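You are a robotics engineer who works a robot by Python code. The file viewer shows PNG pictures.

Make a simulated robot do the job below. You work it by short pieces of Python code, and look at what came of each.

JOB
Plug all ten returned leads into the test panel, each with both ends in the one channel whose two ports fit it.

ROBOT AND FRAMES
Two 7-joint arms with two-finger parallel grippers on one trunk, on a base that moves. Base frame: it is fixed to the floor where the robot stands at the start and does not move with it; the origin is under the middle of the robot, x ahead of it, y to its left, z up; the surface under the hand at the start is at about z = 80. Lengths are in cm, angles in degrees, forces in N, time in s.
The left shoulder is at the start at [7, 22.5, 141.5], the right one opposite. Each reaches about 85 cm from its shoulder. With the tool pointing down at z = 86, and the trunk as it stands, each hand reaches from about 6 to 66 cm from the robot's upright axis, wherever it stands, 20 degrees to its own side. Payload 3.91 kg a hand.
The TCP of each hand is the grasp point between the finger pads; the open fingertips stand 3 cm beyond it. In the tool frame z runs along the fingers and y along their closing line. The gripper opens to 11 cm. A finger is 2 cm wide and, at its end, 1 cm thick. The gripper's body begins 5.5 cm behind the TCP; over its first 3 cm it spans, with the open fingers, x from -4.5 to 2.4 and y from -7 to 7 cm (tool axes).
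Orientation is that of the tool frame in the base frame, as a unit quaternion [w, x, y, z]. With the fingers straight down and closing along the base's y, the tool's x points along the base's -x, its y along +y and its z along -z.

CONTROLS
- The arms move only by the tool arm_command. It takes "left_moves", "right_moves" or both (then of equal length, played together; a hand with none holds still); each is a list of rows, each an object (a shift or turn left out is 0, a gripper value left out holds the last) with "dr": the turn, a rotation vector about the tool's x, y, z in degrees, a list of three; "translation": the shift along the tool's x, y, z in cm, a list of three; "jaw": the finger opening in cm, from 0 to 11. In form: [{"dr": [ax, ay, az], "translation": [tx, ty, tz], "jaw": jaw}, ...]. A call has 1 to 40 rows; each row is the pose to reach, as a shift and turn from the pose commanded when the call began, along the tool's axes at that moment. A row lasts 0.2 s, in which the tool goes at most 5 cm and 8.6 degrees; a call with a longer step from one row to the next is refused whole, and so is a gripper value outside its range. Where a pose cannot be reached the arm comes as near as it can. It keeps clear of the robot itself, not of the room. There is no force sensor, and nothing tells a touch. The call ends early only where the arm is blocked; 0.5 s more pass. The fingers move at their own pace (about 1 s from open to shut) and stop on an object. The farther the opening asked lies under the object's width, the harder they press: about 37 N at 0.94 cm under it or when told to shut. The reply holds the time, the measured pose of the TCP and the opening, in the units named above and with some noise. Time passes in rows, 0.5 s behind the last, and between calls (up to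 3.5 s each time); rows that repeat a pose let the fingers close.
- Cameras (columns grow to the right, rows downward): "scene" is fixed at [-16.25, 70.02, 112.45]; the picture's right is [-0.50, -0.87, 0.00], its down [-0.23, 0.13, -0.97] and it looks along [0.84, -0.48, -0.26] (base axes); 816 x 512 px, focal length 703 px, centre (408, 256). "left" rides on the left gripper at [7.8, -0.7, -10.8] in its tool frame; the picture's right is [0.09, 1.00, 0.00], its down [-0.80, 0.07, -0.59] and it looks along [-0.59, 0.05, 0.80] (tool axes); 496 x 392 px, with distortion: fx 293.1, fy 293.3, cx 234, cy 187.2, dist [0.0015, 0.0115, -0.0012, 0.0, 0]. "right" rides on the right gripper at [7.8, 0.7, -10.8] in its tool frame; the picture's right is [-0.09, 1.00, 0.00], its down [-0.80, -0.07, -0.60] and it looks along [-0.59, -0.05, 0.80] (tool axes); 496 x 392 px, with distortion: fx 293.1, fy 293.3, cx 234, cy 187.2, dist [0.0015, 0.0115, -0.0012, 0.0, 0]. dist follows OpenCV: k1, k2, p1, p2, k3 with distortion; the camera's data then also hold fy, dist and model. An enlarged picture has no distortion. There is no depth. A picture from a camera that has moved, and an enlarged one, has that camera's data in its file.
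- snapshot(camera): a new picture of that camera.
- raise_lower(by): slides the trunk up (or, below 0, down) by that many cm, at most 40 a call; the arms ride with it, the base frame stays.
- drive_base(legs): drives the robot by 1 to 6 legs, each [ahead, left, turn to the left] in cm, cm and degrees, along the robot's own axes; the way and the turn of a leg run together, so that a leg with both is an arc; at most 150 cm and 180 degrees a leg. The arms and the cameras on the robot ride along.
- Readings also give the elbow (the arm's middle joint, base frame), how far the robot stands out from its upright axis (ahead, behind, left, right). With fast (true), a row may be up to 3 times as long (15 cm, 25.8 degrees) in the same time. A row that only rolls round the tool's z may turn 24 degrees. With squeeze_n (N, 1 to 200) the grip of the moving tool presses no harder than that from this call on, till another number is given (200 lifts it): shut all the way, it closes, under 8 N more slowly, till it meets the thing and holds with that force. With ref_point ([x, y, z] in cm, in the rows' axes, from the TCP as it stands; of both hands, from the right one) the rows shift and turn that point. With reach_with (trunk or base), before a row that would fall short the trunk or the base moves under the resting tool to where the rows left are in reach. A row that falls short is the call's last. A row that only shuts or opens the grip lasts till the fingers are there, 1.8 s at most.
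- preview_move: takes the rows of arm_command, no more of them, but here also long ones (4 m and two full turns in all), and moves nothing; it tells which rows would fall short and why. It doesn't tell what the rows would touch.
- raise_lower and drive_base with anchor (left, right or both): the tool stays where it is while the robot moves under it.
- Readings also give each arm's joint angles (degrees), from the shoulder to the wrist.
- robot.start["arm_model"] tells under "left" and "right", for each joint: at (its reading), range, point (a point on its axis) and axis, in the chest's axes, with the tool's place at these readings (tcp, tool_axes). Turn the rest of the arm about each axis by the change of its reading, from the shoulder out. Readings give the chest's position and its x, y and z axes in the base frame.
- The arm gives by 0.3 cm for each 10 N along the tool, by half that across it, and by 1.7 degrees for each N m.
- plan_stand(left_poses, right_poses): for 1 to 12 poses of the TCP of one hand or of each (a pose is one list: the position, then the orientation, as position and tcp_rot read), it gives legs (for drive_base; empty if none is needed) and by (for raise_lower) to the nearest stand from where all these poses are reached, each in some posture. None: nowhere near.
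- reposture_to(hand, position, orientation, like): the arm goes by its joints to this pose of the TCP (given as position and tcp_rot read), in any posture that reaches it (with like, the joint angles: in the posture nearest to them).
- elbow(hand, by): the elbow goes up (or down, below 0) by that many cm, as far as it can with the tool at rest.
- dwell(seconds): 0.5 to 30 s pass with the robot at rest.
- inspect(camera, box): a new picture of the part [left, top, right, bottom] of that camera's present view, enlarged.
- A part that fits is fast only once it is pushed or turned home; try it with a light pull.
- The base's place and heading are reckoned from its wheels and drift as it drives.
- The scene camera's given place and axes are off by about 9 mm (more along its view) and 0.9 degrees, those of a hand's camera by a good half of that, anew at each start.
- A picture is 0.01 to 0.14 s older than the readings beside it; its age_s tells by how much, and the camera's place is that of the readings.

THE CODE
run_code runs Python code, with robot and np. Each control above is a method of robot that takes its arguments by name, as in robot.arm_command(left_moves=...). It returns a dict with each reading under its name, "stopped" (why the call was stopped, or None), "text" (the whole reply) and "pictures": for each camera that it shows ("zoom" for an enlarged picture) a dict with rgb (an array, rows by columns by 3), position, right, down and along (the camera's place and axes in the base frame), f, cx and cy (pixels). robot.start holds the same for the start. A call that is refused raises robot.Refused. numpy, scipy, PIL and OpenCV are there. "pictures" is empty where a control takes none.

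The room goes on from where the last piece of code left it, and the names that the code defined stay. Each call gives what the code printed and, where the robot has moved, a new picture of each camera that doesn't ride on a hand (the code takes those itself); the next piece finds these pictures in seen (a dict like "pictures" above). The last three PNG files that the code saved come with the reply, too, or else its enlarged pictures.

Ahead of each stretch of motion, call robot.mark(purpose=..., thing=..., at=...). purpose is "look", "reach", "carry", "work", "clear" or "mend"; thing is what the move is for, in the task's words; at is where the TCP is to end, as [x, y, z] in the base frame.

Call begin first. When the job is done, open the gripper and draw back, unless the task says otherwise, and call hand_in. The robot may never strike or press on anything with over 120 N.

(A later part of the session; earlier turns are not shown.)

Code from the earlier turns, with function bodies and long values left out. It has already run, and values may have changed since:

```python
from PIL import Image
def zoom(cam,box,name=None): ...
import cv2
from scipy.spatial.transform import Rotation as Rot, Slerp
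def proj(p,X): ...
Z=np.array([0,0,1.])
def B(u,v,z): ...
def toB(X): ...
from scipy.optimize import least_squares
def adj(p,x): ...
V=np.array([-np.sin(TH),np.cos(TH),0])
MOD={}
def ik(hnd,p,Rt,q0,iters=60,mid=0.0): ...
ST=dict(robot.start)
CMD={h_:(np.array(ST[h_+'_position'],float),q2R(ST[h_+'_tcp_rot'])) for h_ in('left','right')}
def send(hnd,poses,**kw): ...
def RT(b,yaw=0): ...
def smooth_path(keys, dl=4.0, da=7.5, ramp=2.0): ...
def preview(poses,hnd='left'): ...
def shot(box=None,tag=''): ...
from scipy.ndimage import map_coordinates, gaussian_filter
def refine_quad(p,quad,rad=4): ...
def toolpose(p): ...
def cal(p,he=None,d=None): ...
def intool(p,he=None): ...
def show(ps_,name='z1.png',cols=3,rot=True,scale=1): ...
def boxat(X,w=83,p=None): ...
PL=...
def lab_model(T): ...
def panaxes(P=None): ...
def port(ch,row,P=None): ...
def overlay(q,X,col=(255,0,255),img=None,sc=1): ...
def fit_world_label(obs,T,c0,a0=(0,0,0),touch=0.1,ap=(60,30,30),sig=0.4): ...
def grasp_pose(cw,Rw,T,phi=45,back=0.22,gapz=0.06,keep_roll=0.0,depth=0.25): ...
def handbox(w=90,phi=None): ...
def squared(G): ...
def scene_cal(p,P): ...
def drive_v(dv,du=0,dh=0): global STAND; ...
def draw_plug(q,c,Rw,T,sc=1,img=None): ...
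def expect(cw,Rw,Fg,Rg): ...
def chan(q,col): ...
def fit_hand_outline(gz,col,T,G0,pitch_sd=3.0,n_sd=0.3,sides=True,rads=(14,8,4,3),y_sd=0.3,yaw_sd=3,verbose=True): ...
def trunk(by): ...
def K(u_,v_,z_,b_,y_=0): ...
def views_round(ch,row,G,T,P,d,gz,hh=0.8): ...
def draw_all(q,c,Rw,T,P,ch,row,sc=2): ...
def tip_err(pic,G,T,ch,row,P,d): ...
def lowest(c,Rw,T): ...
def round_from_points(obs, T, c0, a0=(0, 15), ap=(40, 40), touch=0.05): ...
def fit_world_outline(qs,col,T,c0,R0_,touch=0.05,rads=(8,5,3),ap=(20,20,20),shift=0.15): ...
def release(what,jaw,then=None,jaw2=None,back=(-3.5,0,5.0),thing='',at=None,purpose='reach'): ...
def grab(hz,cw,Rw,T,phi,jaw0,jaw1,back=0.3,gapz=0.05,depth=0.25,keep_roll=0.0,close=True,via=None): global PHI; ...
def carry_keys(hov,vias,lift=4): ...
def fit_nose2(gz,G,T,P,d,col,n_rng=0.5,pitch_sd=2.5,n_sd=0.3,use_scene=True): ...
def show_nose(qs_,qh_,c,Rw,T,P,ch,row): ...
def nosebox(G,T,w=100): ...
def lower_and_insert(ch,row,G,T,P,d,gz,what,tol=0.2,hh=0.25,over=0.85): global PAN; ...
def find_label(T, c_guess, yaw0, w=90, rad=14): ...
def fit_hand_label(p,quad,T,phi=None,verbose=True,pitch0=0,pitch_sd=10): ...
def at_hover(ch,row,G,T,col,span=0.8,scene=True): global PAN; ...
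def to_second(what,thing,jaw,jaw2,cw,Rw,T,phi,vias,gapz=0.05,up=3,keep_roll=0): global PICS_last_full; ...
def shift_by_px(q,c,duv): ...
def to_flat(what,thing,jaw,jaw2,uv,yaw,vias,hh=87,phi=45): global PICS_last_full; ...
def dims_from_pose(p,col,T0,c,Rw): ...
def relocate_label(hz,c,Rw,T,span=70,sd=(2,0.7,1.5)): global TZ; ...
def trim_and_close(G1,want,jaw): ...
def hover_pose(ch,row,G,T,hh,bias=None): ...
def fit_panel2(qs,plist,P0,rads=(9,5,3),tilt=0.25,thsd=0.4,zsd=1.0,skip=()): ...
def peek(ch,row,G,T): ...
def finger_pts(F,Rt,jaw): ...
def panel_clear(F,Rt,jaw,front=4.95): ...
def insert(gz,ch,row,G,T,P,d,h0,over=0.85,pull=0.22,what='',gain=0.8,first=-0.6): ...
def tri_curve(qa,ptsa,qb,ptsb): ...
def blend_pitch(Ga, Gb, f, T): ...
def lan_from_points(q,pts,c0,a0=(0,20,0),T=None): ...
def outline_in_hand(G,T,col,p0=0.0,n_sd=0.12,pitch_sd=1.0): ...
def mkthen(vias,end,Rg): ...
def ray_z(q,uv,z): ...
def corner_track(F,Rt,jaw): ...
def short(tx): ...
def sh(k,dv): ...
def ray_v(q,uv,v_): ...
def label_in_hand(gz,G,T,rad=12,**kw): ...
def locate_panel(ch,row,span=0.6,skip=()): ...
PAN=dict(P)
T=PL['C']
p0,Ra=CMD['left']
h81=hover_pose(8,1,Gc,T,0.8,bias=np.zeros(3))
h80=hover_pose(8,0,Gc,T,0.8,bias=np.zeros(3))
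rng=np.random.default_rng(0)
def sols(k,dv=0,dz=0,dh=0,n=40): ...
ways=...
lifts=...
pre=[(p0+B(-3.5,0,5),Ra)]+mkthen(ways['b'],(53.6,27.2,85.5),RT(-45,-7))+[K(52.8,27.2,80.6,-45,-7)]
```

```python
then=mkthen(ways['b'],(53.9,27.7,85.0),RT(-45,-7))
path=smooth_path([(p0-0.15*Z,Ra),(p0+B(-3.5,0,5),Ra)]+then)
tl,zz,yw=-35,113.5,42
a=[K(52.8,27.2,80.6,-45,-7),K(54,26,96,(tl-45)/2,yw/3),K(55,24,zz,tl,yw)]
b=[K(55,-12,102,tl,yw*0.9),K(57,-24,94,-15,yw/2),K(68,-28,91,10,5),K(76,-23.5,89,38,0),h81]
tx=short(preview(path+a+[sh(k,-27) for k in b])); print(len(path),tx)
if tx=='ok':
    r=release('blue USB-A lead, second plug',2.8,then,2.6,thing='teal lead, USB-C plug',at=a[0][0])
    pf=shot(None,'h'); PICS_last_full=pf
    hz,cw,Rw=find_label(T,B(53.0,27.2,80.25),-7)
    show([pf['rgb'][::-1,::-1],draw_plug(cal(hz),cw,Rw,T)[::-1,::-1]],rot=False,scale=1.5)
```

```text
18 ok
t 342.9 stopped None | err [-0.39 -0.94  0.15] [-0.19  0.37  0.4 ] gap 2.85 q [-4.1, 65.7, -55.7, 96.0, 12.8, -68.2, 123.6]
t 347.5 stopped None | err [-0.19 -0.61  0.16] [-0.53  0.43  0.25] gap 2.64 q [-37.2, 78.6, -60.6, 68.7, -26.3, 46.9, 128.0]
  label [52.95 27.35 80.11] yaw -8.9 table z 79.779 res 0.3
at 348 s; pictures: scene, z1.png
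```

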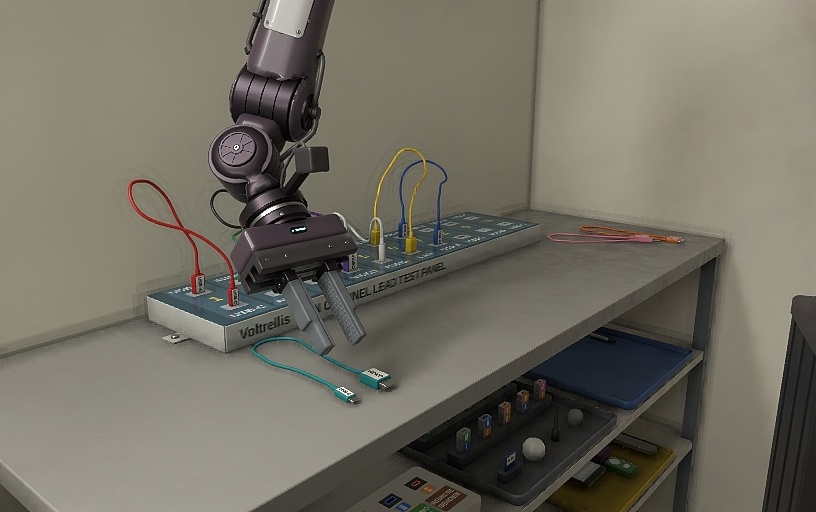

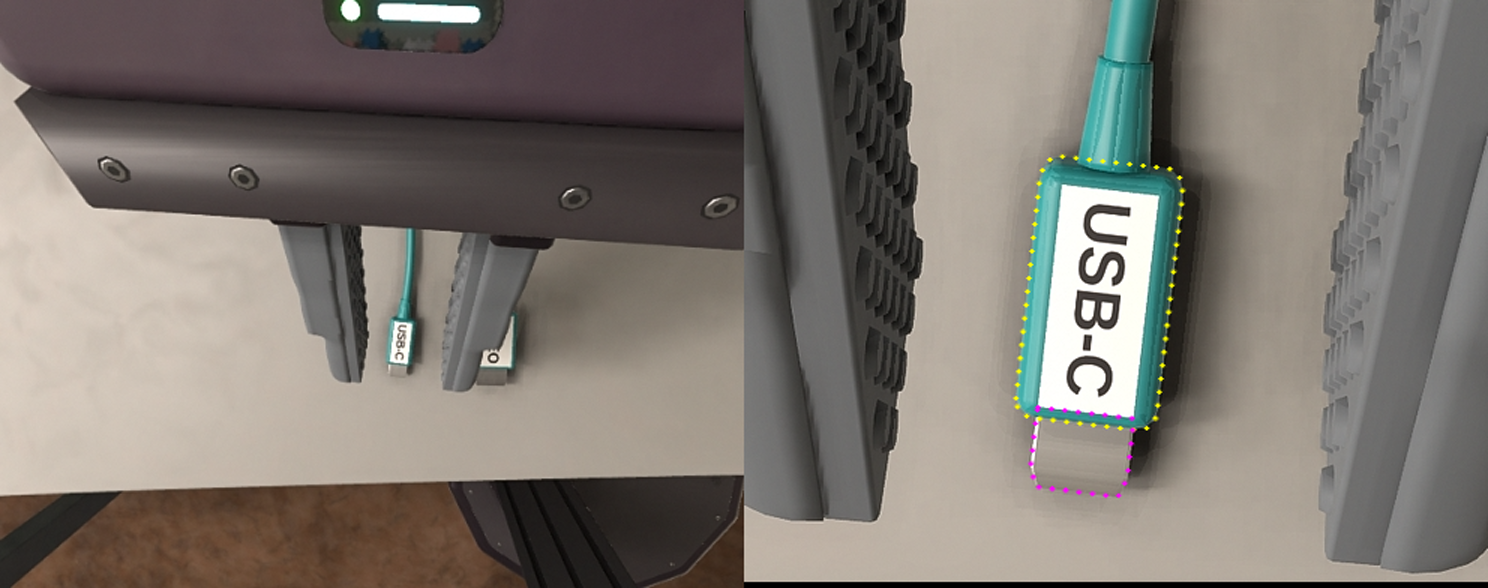

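```python
TZ=79.8
G=grab(hz,cw,Rw,T,45,2.6,2.2,back=0.3,gapz=0.1,close=False)
if G is not None:
    gz=shot(handbox(),'g'); G1=label_in_hand(gz,G,T)
    show([draw_plug(intool(gz),*G1,T)[::-1,::-1]],rot=False)
```

```text
t 348.8 stopped None | err [-0.31 -1.1   0.05] [-0.5   0.55  0.26] gap 2.23 q [-26.8, 69.5, -65.4, 58.1, -35.2, 44.2, 120.9]
  expected (p,w,n) [-0.09 -0.   -0.5 ] F [52.86 27.36 80.61] wrist [68.22 24.94 96.16]
  plug centre - F (p,w,n): [-0.281, -0.235, -0.928] roll,pitch,yaw [  6.26 -16.37   0.63] res 1.12
at 349 s; pictures: scene, z1.png
```

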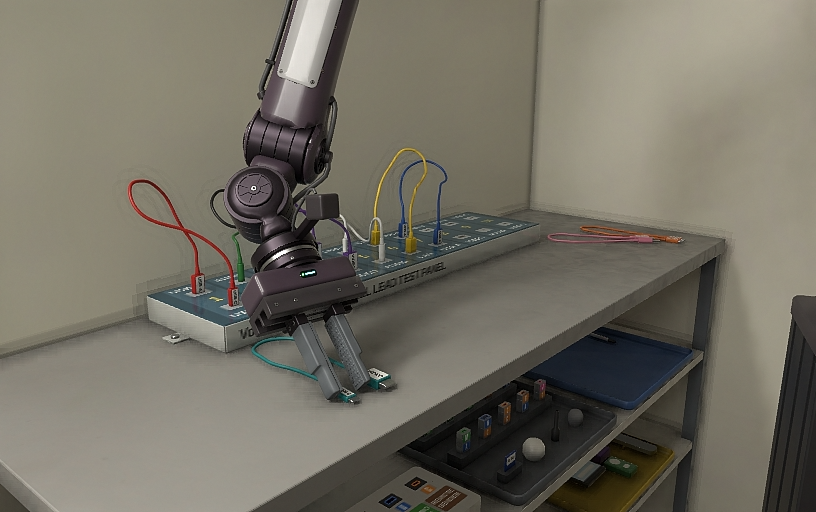

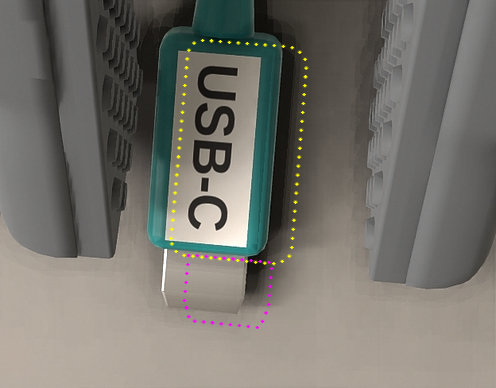

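```python
G0=(G[0]+G[1]@np.array([0,-0.4,0]),G[1])
G1=label_in_hand(gz,G0,T)
show([draw_plug(intool(gz),*G1,T)[::-1,::-1]],rot=False)
```

```text
plug centre - F (p,w,n): [-0.213, -0.38, -0.491] roll,pitch,yaw [ 0.34 -0.29 -0.13] res 0.02
at 349 s; pictures: z1.png
```

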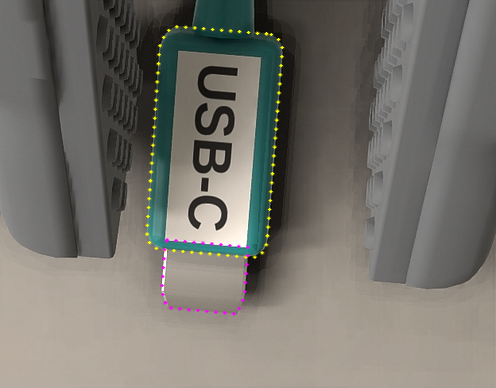

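```python
G=trim_and_close(G1,[-0.12,0,-0.42],2.0)
gz=shot(handbox(),'g'); G1=label_in_hand(gz,G,T); G=squared(G1)
show([gz['rgb'][::-1,::-1],draw_plug(intool(gz),*G1,T)[::-1,::-1]],rot=False)
p0,Ra=CMD['left']
for tl,zz,yw in ((-35,113.5,42),(-40,114,45),(-30,113,35)):
    path=smooth_path([CMD['left'],(p0+4*Z,Ra),K(54,26,97,(tl-45)/2,yw/3),K(55,24,zz,tl,yw)],dl=3.4,ramp=4)
    b=[K(55,-12,102,tl,yw*0.9),K(57,-24,94,-15,yw/2),K(68,-28,91,10,5),K(76,-23.5,89,38,0),h81]
    print(tl,len(path),short(preview(path+[sh(k,-27) for k in b])))
```

```text
t 349.9 stopped None | err [-0.47 -1.13  0.08] [-0.57  0.18  0.3 ] gap 1.07 q [-27.4, 69.2, -65.2, 57.3, -34.6, 44.7, 120.5]
  plug centre - F (p,w,n): [-0.117, -0.013, -0.461] roll,pitch,yaw [ 1.53 -0.55 -0.26] res 0.12
-35 14 ok
-40 14 ok
-30 14 ok
at 350 s; pictures: scene, z1.png
```

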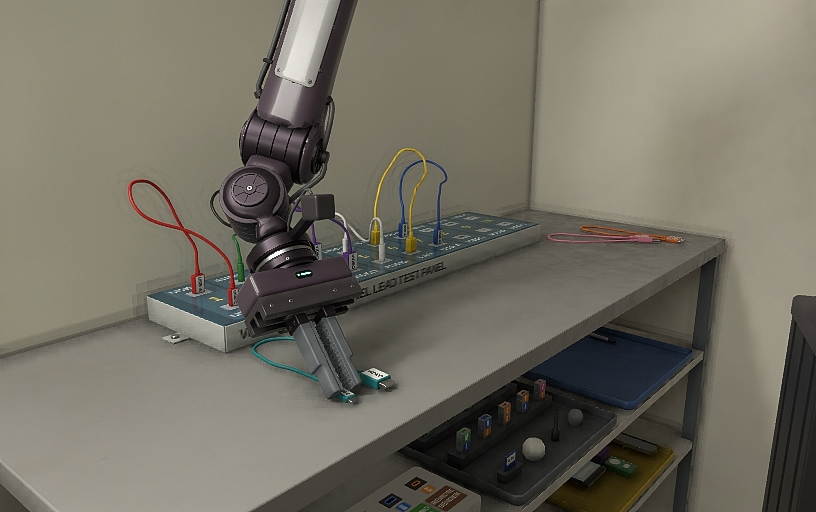

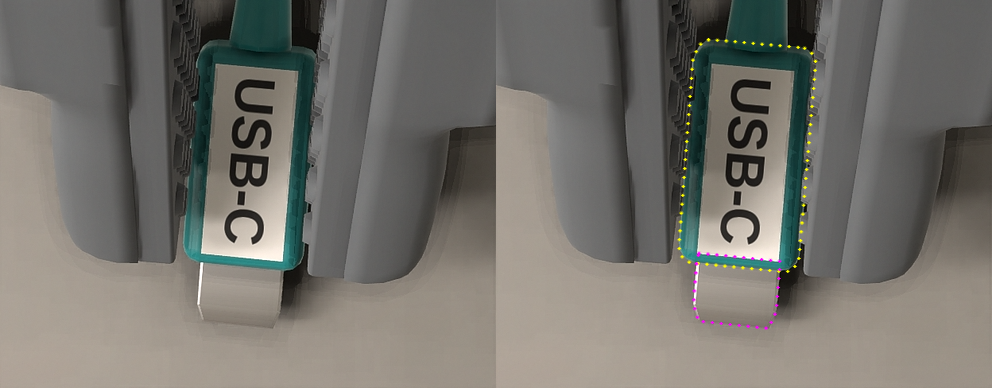

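```python
tl,zz,yw=-40,115,45
path=smooth_path([CMD['left'],(p0+4*Z,Ra),K(54,26,97,(tl-45)/2,yw/3),K(55,24,zz,tl,yw)],dl=3.4,ramp=4)
tx=short(preview(path)); print(tx)
if tx=='ok':
    robot.mark(purpose='carry',thing='teal lead, USB-C plug',at=list(h81[0]))
    r=send('left',path)
    s2=zoom('scene',[180,230,520,443]); Image.fromarray(s2['rgb']).save('z1.png')
```

```text
ok
t 353.9 stopped None | err [-0.2  -0.89  0.14] [-0.29  0.21  0.09] gap 1.07 q [18.1, 140.3, -130.0, 105.3, 5.3, 72.2, 173.6]
at 354 s; pictures: scene, z1.png
```

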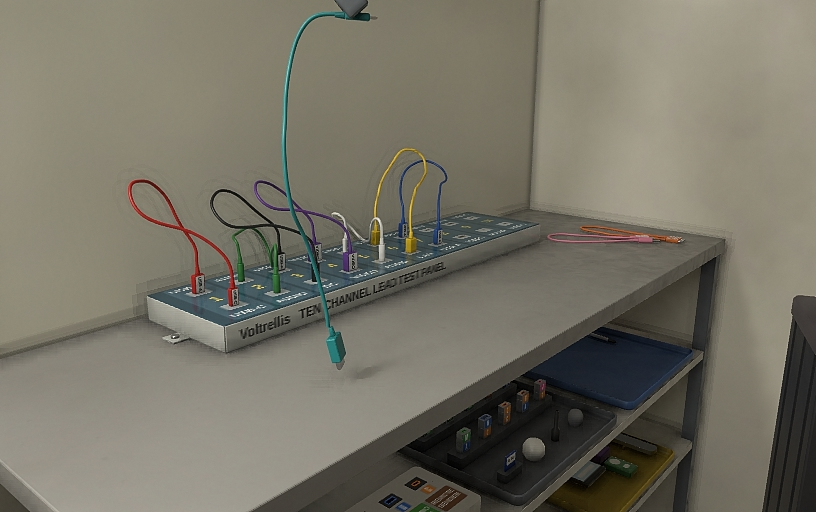

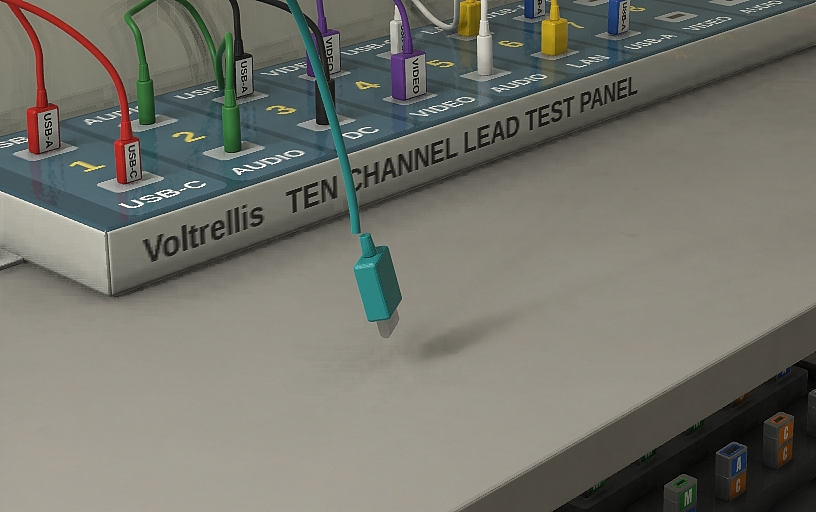

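```python
s2=zoom('scene',[250,290,400,384]); Image.fromarray(s2['rgb']).save('z2.png')
robot.mark(purpose='carry',thing='teal lead, USB-C plug',at=list(h81[0]))
pf=drive_v(-27); PICS_last_full=pf
s2=zoom('scene',[300,0,816,324]); Image.fromarray(s2['rgb']).save('z1.png')
```

```text
drive [ 24.9 -10.5   0. ] t 359.7 stopped None robot [ 15.72 -31.13 140.36] [25.16, -24.03, -47.2] F [ 54.31  -4.49 115.18] q [18.1, 140.2, -130.0, 105.2, 5.4, 72.2, 173.6]
at 360 s; pictures: scene, z2.png, z1.png
```

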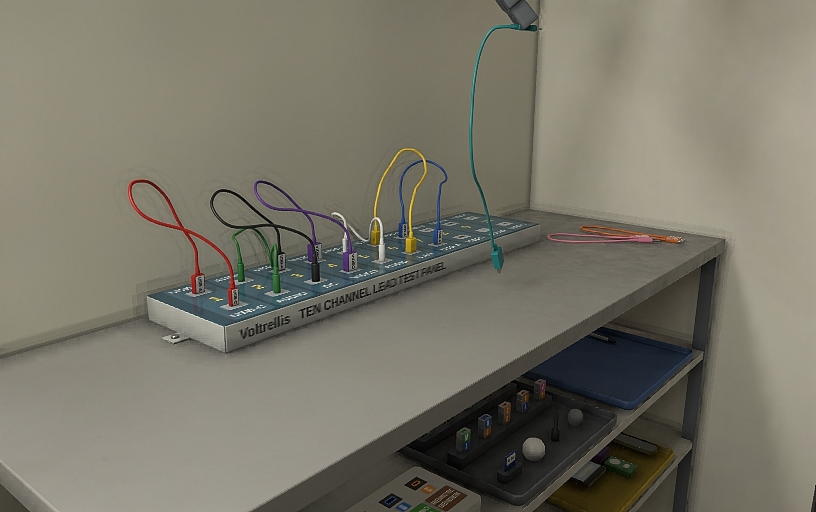

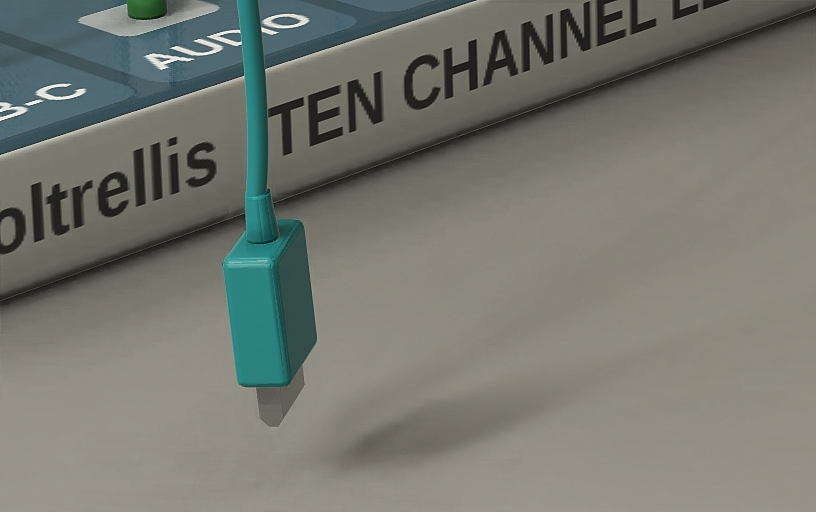

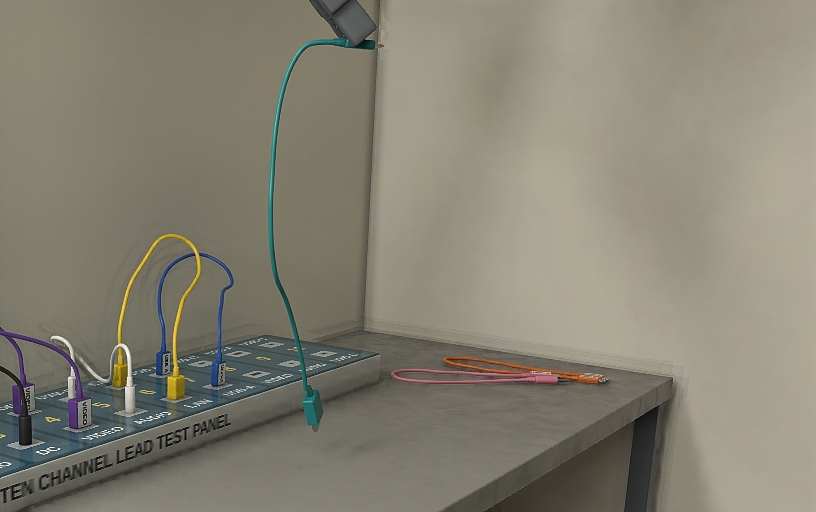

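```python
hov=hover_pose(8,1,G,T,0.9,bias=B(-0.6,-0.55,0.0))
cands=dict(a=[K(52,-13,103,-40,42),K(55,-25,94,-20,22),K(68,-29,91,10,5),K(76,-23.5,89,38,0)],
           b=[K(53,-13,102,-38,40),K(56,-25,94,-15,20),K(68,-29,91,10,5),K(76,-23.5,89,38,0)],
           c=[K(55,-12,102,-40,40),K(57,-24,94,-15,20),K(68,-28,91,10,5),K(76,-23.5,89,38,0)])
for name,keys in cands.items():
    ks=[CMD['left']]+keys+[(hov[0]+2*Z,hov[1]),hov]
    path=smooth_path(ks,ramp=3); o=[len(path),short(preview(path))]
    for y2,v2 in ((-40,-14),(-10,-19)):
        c=[K(78,-21,90,45,0),K(70,-20,92,20,y2/3),K(64,v2,86,-20,y2),K(64,v2,81,-20,y2),K(66,-19,87,5,y2/2),h80]
        o.append(short(preview(path+c)))
    print(name,o)
s2=zoom('scene',[400,200,560,300]); Image.fromarray(s2['rgb']).save('z1.png')
```

```text
a [22, 'ok', 'ok', 'ok']
b [22, 'ok', 'ok', 'ok']
c [22, 'ok', 'ok', 'ok']
at 363 s; pictures: scene, z1.png
```

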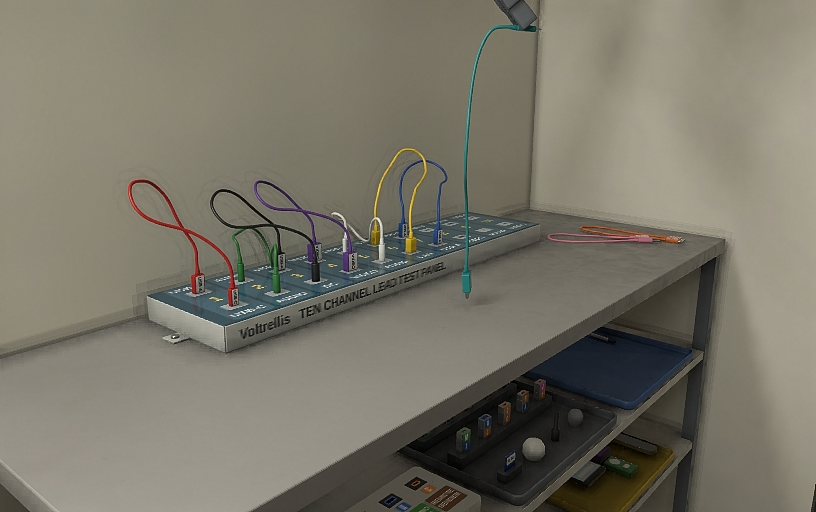

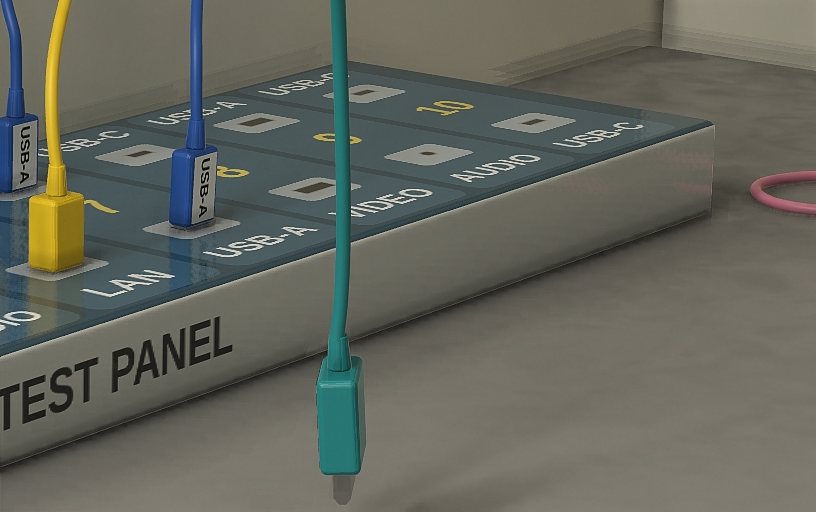

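```python
cands=dict(a=[K(56,-12,114,-45,42),K(54,-22,102,-42,38),K(60,-33,94,-15,15),K(73,-27,89.5,28,0)],
           b=[K(55,-9,114,-45,45),K(53,-20,102,-42,38),K(60,-35,94,-15,15),K(73,-28,89.5,28,0)],
           c=[K(52,-13,103,-40,42),K(54,-28,96,-25,22),K(62,-38,92,-5,0),K(74,-27,89.5,30,0)],
           d=[K(52,-13,103,-40,42),K(54,-26,96,-30,15),K(62,-37,92,-10,-5),K(74,-27,89.5,30,0)])
for name,keys in cands.items():
    ks=[CMD['left']]+keys+[(hov[0]+2*Z,hov[1]),hov]
    path=smooth_path(ks,ramp=3); o=[len(path),short(preview(path))]
    for y2,v2 in ((-35,-15),(-10,-19)):
        c=[K(78,-21,90,45,0),K(70,-20,92,20,y2/3),K(64,v2,86,-20,y2),K(64,v2,81,-20,y2),K(66,-19,87,5,y2/2),h80]
        o.append(short(preview(path+c)))
    print(name,o)
```

```text
a [24, 'ok', 'ok', 'ok']
b [23, 'ok', 'ok', 'ok']
c [24, 'ok', 'ok', 'ok']
d [24, 'ok', 'ok', 'ok']
at 364 s; pictures: scene
```

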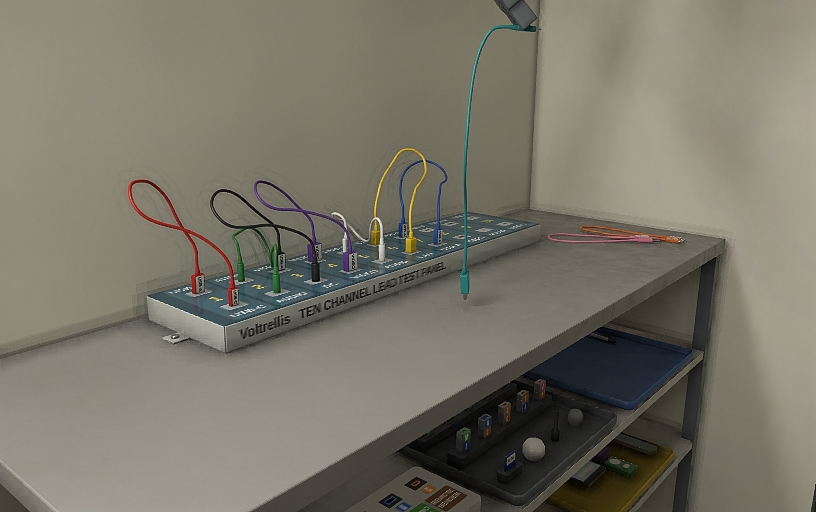

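```python
for keys in ([K(55.5,-14,115,-45,43),K(53.5,-25,102,-42,38),K(60,-37,94,-15,15),K(73,-28,89.5,28,0)],cands['a']):
    path=smooth_path([CMD['left']]+keys+[(hov[0]+2*Z,hov[1]),hov],dl=3.7,ramp=3.5); tx=short(preview(path)); print(len(path),tx)
    if tx=='ok': break
if tx=='ok':
    robot.mark(purpose='carry',thing='teal lead, USB-C plug',at=list(hov[0]))
    r=send('left',path)
    if r['left_finger_gap']>0.8: gz,P,d,G1,G2=at_hover(8,1,G,T,'teal',1.3)
```

```text
26 ok
t 369.8 stopped None | err [-0.37 -0.88 -0.18] [-0.65  0.22  0.09] gap 1.07 q [54.6, 84.6, -147.8, 92.2, 22.8, -47.3, 152.6]
  camTCP err [-0.76 -0.57 -0.08] [-0.55  0.14 -0.  ]
  panel {'th': 20.56, 'u0': 74.99, 'v0': 23.96, 'z': 83.41} tilt [ 0.18 -0.34] med 0.72 [(8, 1, 48), (8, 0, 26), (7, 1, 24), (7, 0, 11), (9, 1, 51), (6, 1, 19)]
  plug centre - F (p,w,n): [-0.123, -0.006, -0.513] roll,pitch,yaw [ 0.95 -1.27  0.13] res 0.11
  tip - port (u,v,z): 0.080 -0.072 0.762  turn about u,v,z [-0.42  0.7  -1.1 ]
  nose fit (p,w,n,pitch,yaw) [ 0.01  0.01 -0.08 -5.86  0.  ] [40, 29, 26] centre-F [-0.16  0.01 -0.72]
  tip - port (u,v,z): 0.125 -0.073 0.728  turn about u,v,z [-0.29  6.56 -0.17]
at 370 s; pictures: scene, z1.png, z2.png
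```

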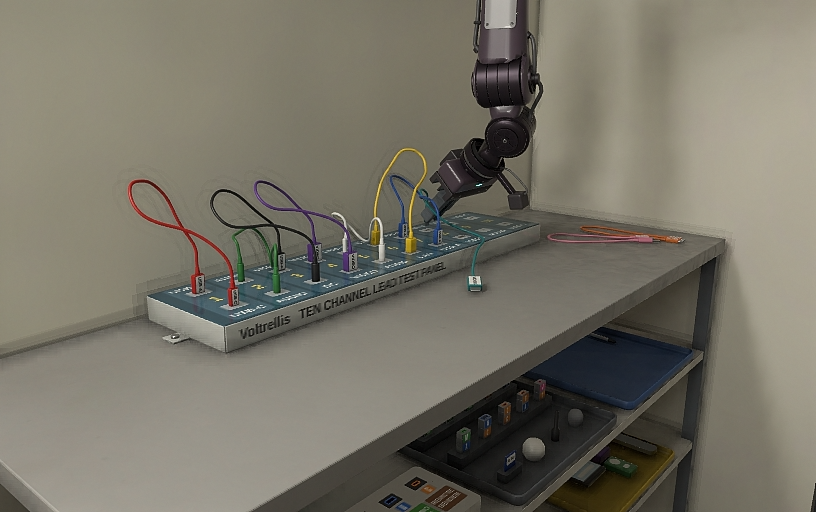

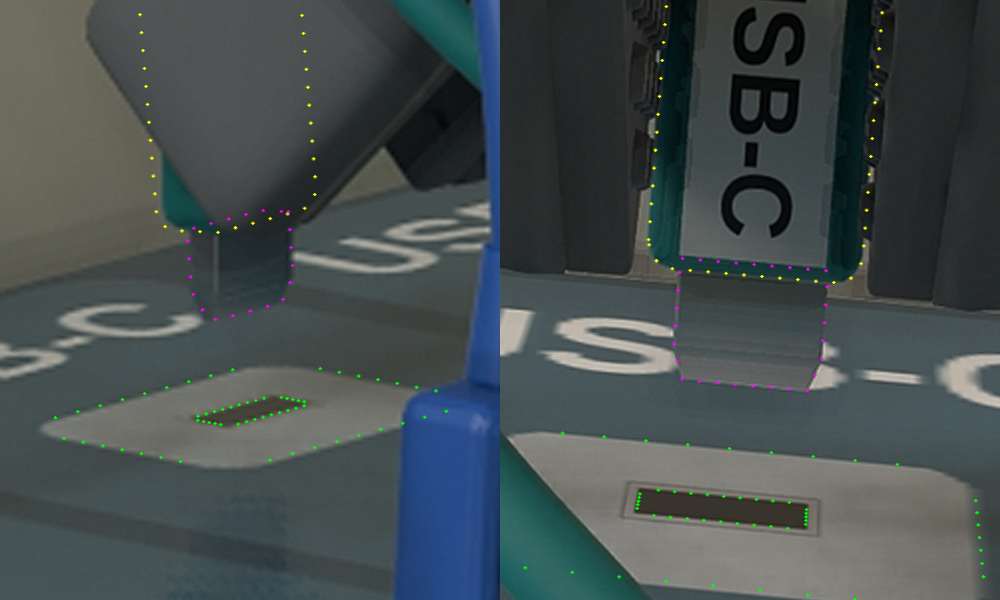

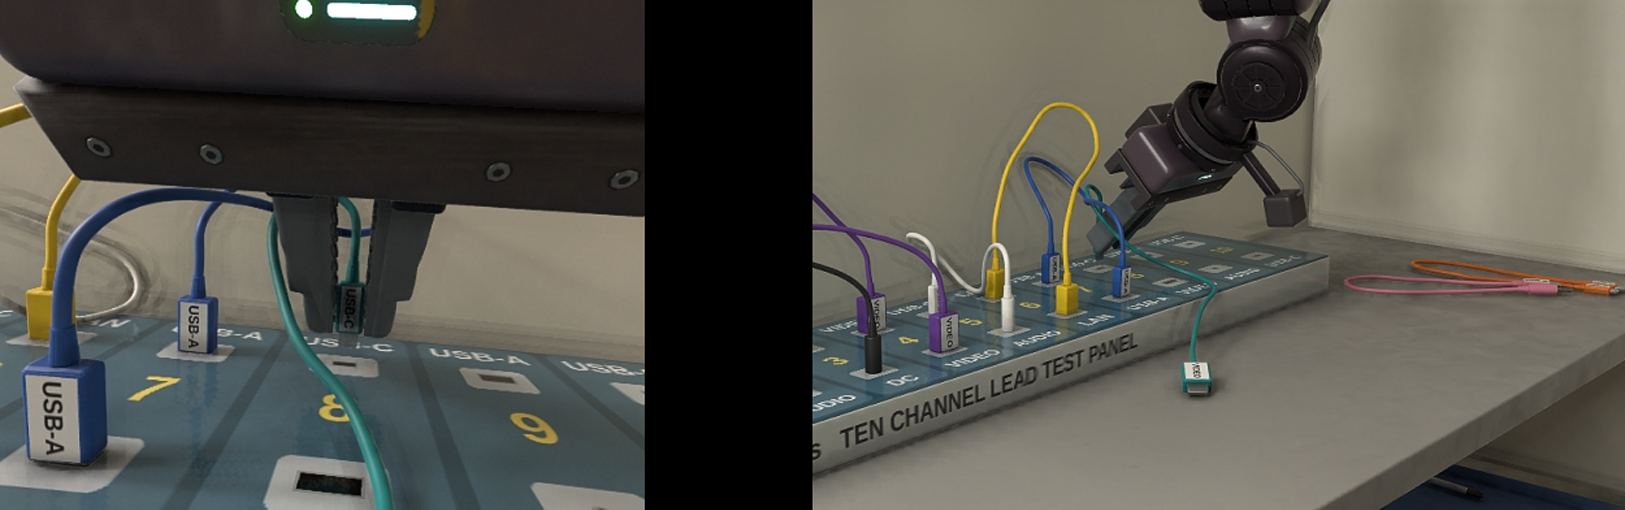

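```python
pf=shot(None,'h'); PICS_last_full=pf
a_=shot(boxat(port(7,0,P)+0.6*Z,110),'h'); b_=shot(boxat(port(7,1,P)+0.6*Z,83),'h')
s_=zoom('scene',[424-40,232-25,424+40,232+25]); s2=zoom('scene',[380,160,500,235])
show([np.clip(a_['rgb'][::-1,::-1]*1.3,0,255).astype(np.uint8),np.clip(b_['rgb'][::-1,::-1]*1.3,0,255).astype(np.uint8)],rot=False,scale=1.5); Image.fromarray(s_['rgb']).save('z2.png'); Image.fromarray(s2['rgb']).save('z3.png')
```

```text
at 370 s; pictures: z1.png, z2.png, z3.png
```

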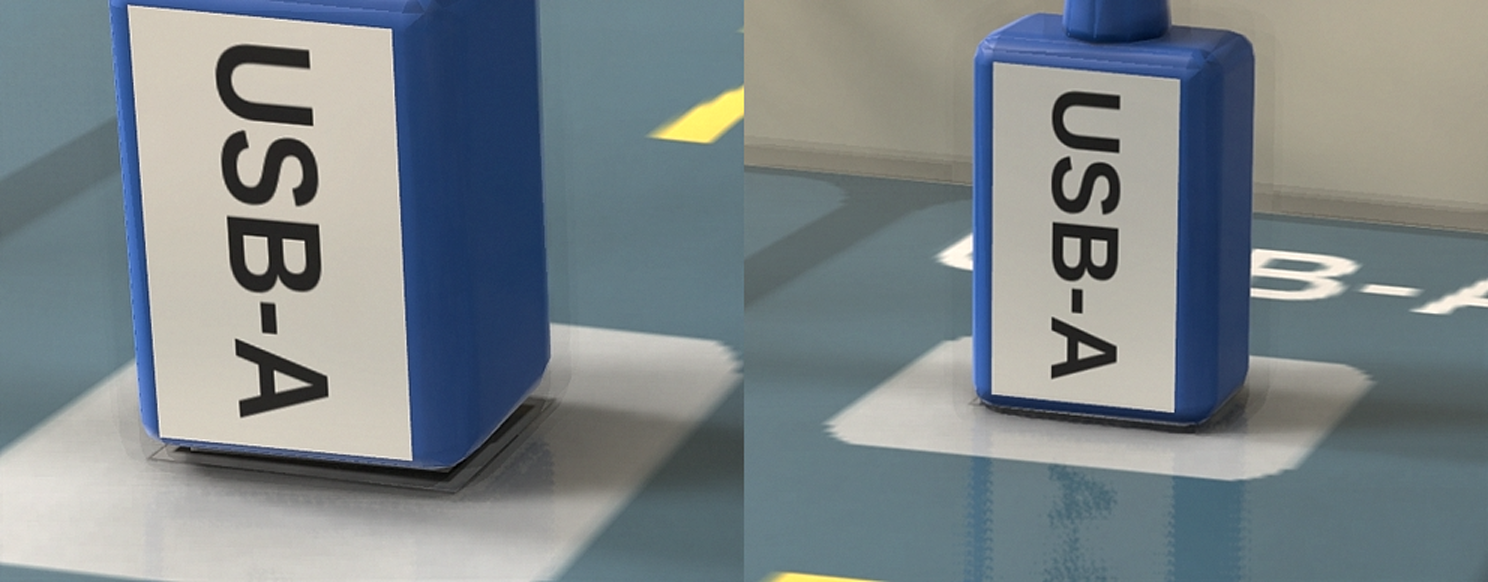

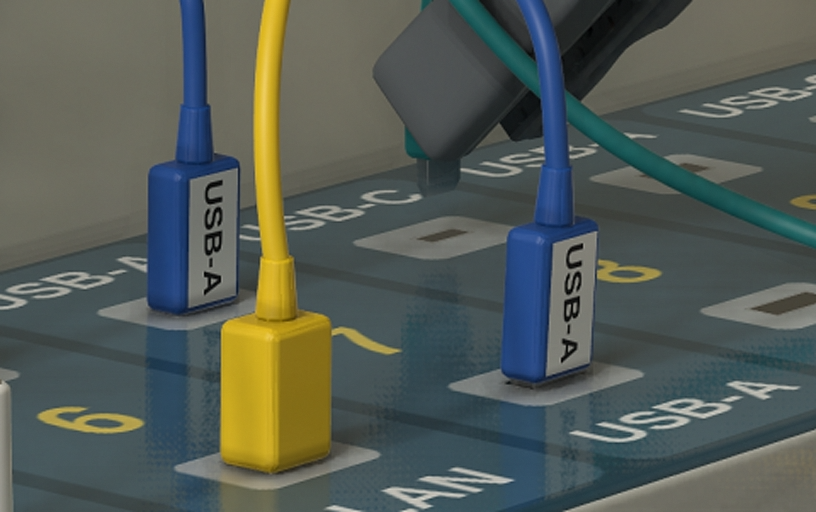

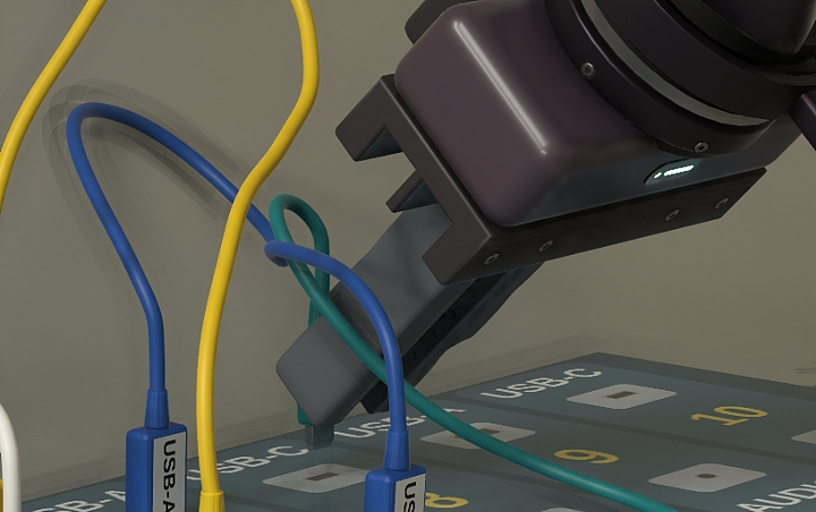

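```python
def seat_gap(ch,row,T,P,d,pic=None,draw=False):
    # gap under a plugged, labelled plug, from its label in a hand picture
    c0=port(ch,row,P)+Z*T['L']/2; Uu,Vv=panaxes(P); Ri=np.array([-Z,-Vv,-Uu]).T
    if pic is None: pic=shot(boxat(c0,float(np.clip(1500/np.linalg.norm(c0-cal(PICS_last_full)['position']),83,160))),'s')
    q=adj(cal(pic),d); lm=lab_model(T)
    img=cv2.GaussianBlur(pic['rgb'].min(2).astype(np.float32),(0,0),1.5); t=np.linspace(0.05,0.95,10)[:,None]
    def ring(s_):
        a_=lm*[1+s_/(T['lL']/2),1+s_/(T['lW']/2),1]; return np.concatenate([a_[i]*(1-t)+a_[(i+1)%4]*t for i in range(4)])
    D=np.array([[a_,b_,0] for a_ in np.arange(-0.4,0.21,0.02) for b_ in np.arange(-0.25,0.251,0.02)]); sc=0
    for rr,sg in((ring(-0.04),1),(ring(0.05),-1)):
        uv=proj(q,c0+(D[:,None]+rr[None]).reshape(-1,3)@Ri.T)[0]; sc=sc+sg*map_coordinates(img,uv.T[::-1],order=1,mode='nearest').reshape(len(D),-1).mean(1)
    qd=refine_quad(pic,refine_quad(pic,proj(q,c0+(lm+D[sc.argmax()])@Ri.T)[0],7),3)
    pv=np.array([T['L']/2+T['l']/2,0,0])
    def mk(x):
        Rn=Ri@Rot.from_rotvec(np.radians(x[3:])).as_matrix(); return c0+Ri@(pv+x[:3])-Rn@pv,Rn
    s=least_squares(lambda x:np.r_[((proj(q,mk(x)[0]+lm@mk(x)[1].T)[0]-qd)/0.5).ravel(),x[1:3]/0.04,x[3:]/3],np.zeros(6)); x=s.x
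    print('  seat',(ch,row),'gap',round(-x[0],3),'side',x[1:3].round(2),'roll,pitch,yaw',x[3:].round(1),'res',np.abs(s.fun[:8]*0.5).max().round(1)); return -x[0]
seat_gap(7,0,PL['A'],P,d); seat_gap(7,1,PL['A'],P,d)
G=G1; DU=0.045
ok,info=lower_and_insert(8,1,G,T,P,d,gz,'teal lead, USB-C plug',over=0.9); print(ok)
```

```text
seat (7, 0) gap 0.106 side [0.  0.1] roll,pitch,yaw [-1.5  2.  -0.2] res 0.4
  seat (7, 1) gap 0.015 side [0.03 0.07] roll,pitch,yaw [1.5 0.1 0.5] res 0.7
correction [-0.17  0.04 -0.54]
t 370.5 stopped None | err [-0.35 -0.93 -0.15] [-0.4   0.4   0.35] gap 1.07 q [48.2, 83.2, -141.5, 91.4, 21.7, -49.0, 153.7]
  camTCP err [-0.82 -0.79 -0.2 ] [-0.35  0.43  0.32]
  panel {'th': 20.45, 'u0': 74.97, 'v0': 23.9, 'z': 83.28} tilt [ 0.23 -0.06] med 0.91 [(8, 1, 46), (8, 0, 42), (7, 1, 24), (7, 0, 23), (9, 1, 60), (9, 0, 30), (6, 1, 16)]
tip err [-0.06  0.03  0.17]
t 371.3 stopped None | err [-0.58 -0.98  0.2 ] [-0.11 -0.31  0.1 ] gap 1.07 q [43.5, 81.8, -138.5, 89.9, 24.5, -49.8, 153.0]
  lag change [-0.15  0.02  0.38]
  camTCP err [-0.9  -0.79  0.22] [-0.15 -0.37  0.11]
  panel {'th': 20.61, 'u0': 74.92, 'v0': 23.73, 'z': 83.23} tilt [0.23 0.12] med 0.85 [(8, 1, 18), (8, 0, 46), (7, 1, 24), (7, 0, 22), (9, 1, 60), (9, 0, 32), (6, 1, 9)]
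  tip [-0.04 -0.07 -0.14]
t 371.9 stopped None | err [-0.53 -1.01  0.6 ] [ 0.23 -1.03  0.19] gap 1.07 q [39.0, 80.6, -134.3, 88.4, 24.7, -50.5, 153.5]
  lag change [-0.15  0.03  0.78]
  camTCP err [-0.92 -0.71  0.61] [ 0.19 -1.13  0.23]
  panel {'th': 20.57, 'u0': 74.94, 'v0': 23.81, 'z': 83.26} tilt [0.17 0.03] med 0.7 [(8, 1, 9), (8, 0, 41), (7, 1, 24), (7, 0, 24), (9, 1, 60), (9, 0, 31), (6, 1, 10)]
  pressed: tip [ 0.01 -0.01 -0.67]
t 372.7 stopped None | err [-0.44 -0.97 -0.3 ] [-0.49  0.87 -0.09] gap 1.07 q [39.9, 83.0, -133.6, 90.3, 23.6, -48.2, 151.9]
  lag change [-0.07  0.05 -0.12]
  camTCP err [-0.86 -0.68 -0.29] [-0.5   0.97 -0.01]
  panel {'th': 20.56, 'u0': 74.89, 'v0': 23.85, 'z': 83.43} tilt [ 0.22 -0.2 ] med 0.85 [(8, 1, 9), (8, 0, 42), (7, 1, 24), (7, 0, 24), (9, 1, 60), (9, 0, 23), (6, 1, 9)]
tip [-0.01 -0.01 -0.66] of -0.65
True
at 373 s; pictures: scene, z1.png
```

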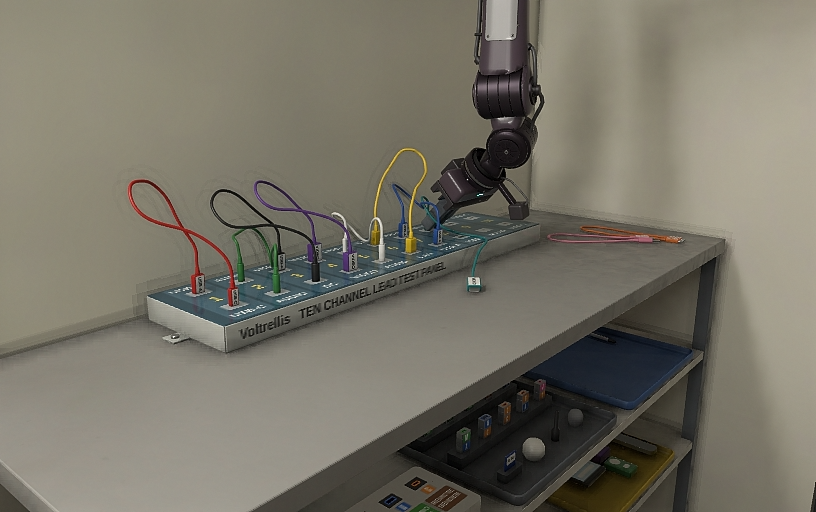

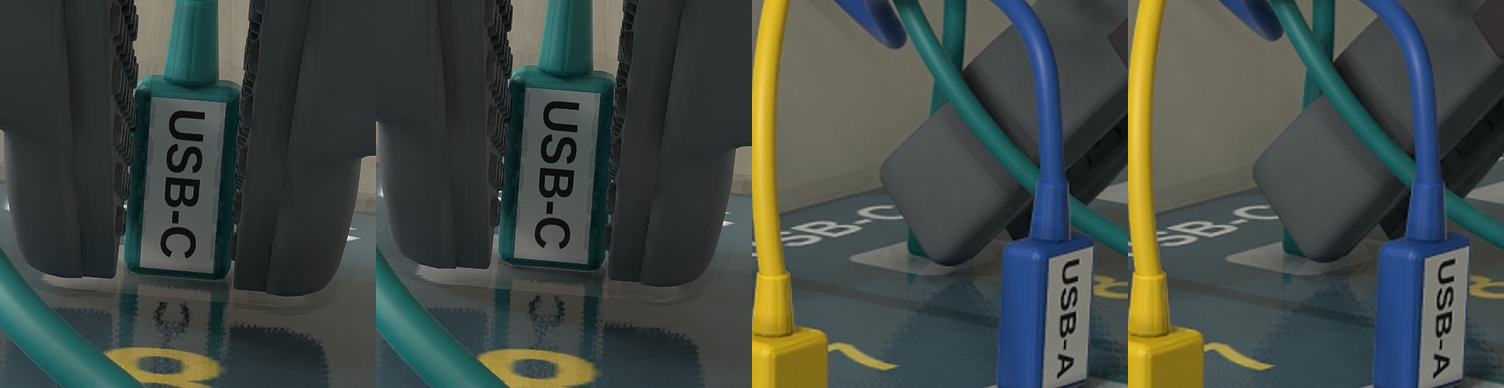

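```python
sA=zoom('scene',[475-35,283-22,475+35,283+22]); Image.fromarray(sA['rgb']).save('z1.png')
s2=zoom('scene',[380,170,540,270+0]); Image.fromarray(s2['rgb']).save('z2.png')
print(PL['V'])
```

```text
{'lL': 2.308, 'lW': 1.608, 'L': 2.58, 'W': 2.0, 'H': 1.1, 'l': 0.92, 'w': 1.385, 'h': 0.45, 'cw': 0.055}
at 373 s; pictures: z1.png, z2.png
```

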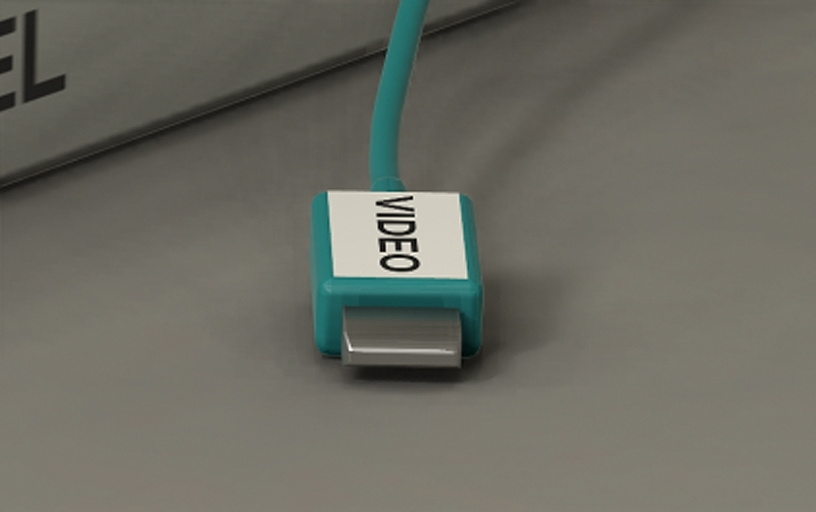

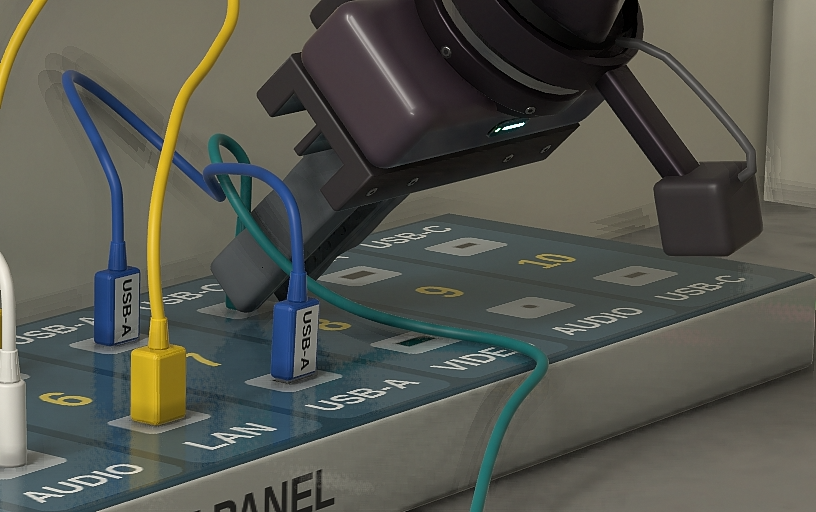

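```python
T=PL['V']; TZ=79.9
q=scene_cal(sA,PAN)
qd=refine_quad(sA,np.array([[467,279],[333,277],[328,191],[459,192]],float),3); print(qd)
c0,R0_=fit_world_label([(q,qd)],T,B(63,-10,80.6),(-55,8,0),touch=0.06)
cw,Rw=fit_world_outline([q],'teal',T,c0,R0_,0.05,(5,4,3),(3,3,3))
Image.fromarray(draw_plug(q,cw,Rw,T)).save('z1.png')
Fg,Rg=grasp_pose(cw,Rw,T,45,back=0.3); print('F',toB(Fg),'wrist',toB(Fg-22*Rg[:,2]),'clear',panel_clear(Fg,Rg,3.6,4.6))
rail=np.array([Fg+Rg@np.array([a_,b_,-c_]) for a_ in(-4.5,2.4) for b_ in(-7,7) for c_ in(8.5,11.5)]); print(np.round([toB(x) for x in rail],1))
```

```text
[[467.72 277.84]
 [333.25 276.47]
 [326.82 190.77]
 [458.5  192.  ]]
  plug [63.17 -7.62 80.66] yaw,pitch,roll [-51.63   9.43   0.47] sd [0.13 0.09 0.05 0.12 0.14 0.2 ] low 0.02 res 0.3
  plug [63.32 -7.82 80.57] yaw,pitch,roll [-51.27   8.31  -0.03] sd [0.14 0.1  0.05 0.13 0.15 0.25] low -0.03 [(0, 'b', 78), (0, 'n', 24)] 0.39
F [63.15 -7.6  80.56] wrist [ 71.37 -17.86  98.2 ] clear 2.295750033085824
[[ 63.1 -18.8  84.7]
 [ 64.2 -20.2  87.1]
 [ 74.  -10.   84.7]
 [ 75.2 -11.4  87.1]
 [ 59.7 -14.4  88.8]
 [ 60.8 -15.8  91.2]
 [ 70.6  -5.7  88.8]
 [ 71.7  -7.1  91.2]]
at 373 s; pictures: z1.png
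```

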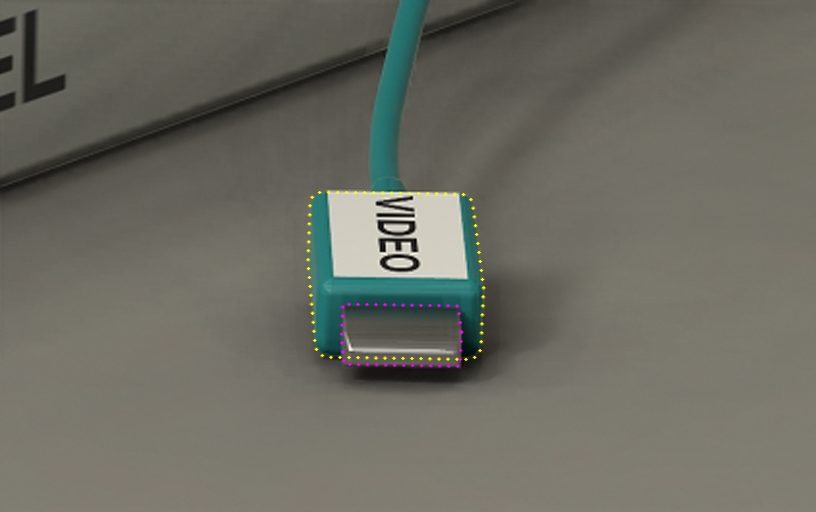

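```python
pf=shot(None,'h'); pt,Rt_=toolpose(pf); F=pt+3*Rt_[:,2]
s2=zoom('scene',[400,120,560,250]); q=scene_cal(s2,PAN)
def boxpts(xs,ys,zs,n=12):
    o=[]
    t=np.linspace(0,1,n)
    for b_ in ys:
        for c_ in zs: o+=[(xs[0]+(xs[1]-xs[0])*k,b_,c_) for k in t]
    for a_ in xs:
        for c_ in zs: o+=[(a_,ys[0]+(ys[1]-ys[0])*k,c_) for k in np.linspace(0,1,2*n)]
        for b_ in ys: o+=[(a_,b_,zs[0]+(zs[1]-zs[0])*k) for k in t]
    return np.array(o)
img=overlay(q,F+boxpts((-2.4,2.4),(-7,7),(-8.5,-10.5))@Rt_.T,(0,255,0),None,1)
img=overlay(q,F+boxpts((-4.5,-4.5),(-2,2),(-8.5,-14))@Rt_.T,(255,0,0),img,1)
Image.fromarray(img).resize((img.shape[1]*3//2,img.shape[0]*3//2)).save('z1.png')
```

```text
at 373 s; pictures: z1.png
```

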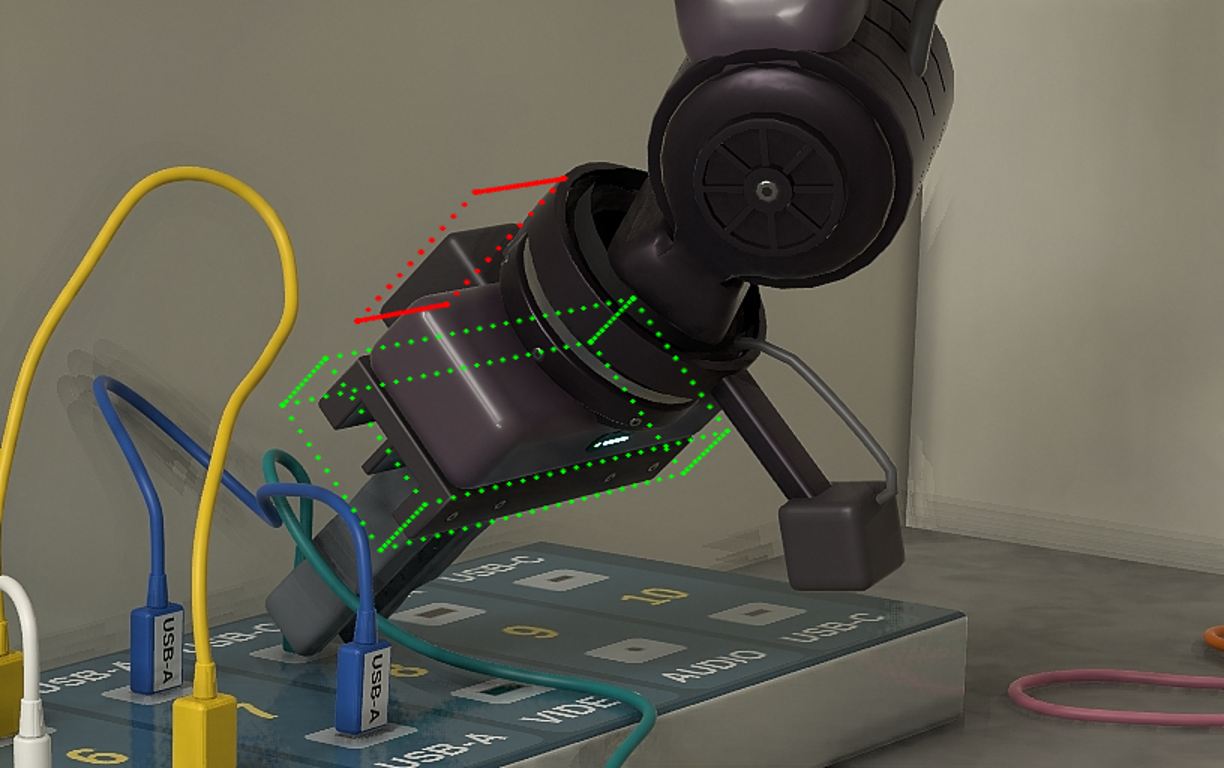

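```python
res=to_second('teal lead, USB-C plug','teal lead, VIDEO plug',2.2,3.8,cw,Rw,T,45,[(70,-21,92.5,0.15),(62.5,-14.5,89.5,0.65)],up=2.5)
if res: hz,sA=res
```

```text
t 373.8 stopped None | err [-0.41 -0.94 -0.1 ] [-0.29  0.39 -0.04] gap 2.18 q [39.6, 82.5, -133.7, 89.9, 24.1, -48.8, 152.0]
t 378.3 stopped None | err [-0.34 -1.03 -0.11] [-0.56  0.38  0.2 ] gap 3.79 q [27.2, 85.4, -104.0, 80.9, -49.4, 13.8, 99.7]
at 378 s; pictures: scene, z1.png
```

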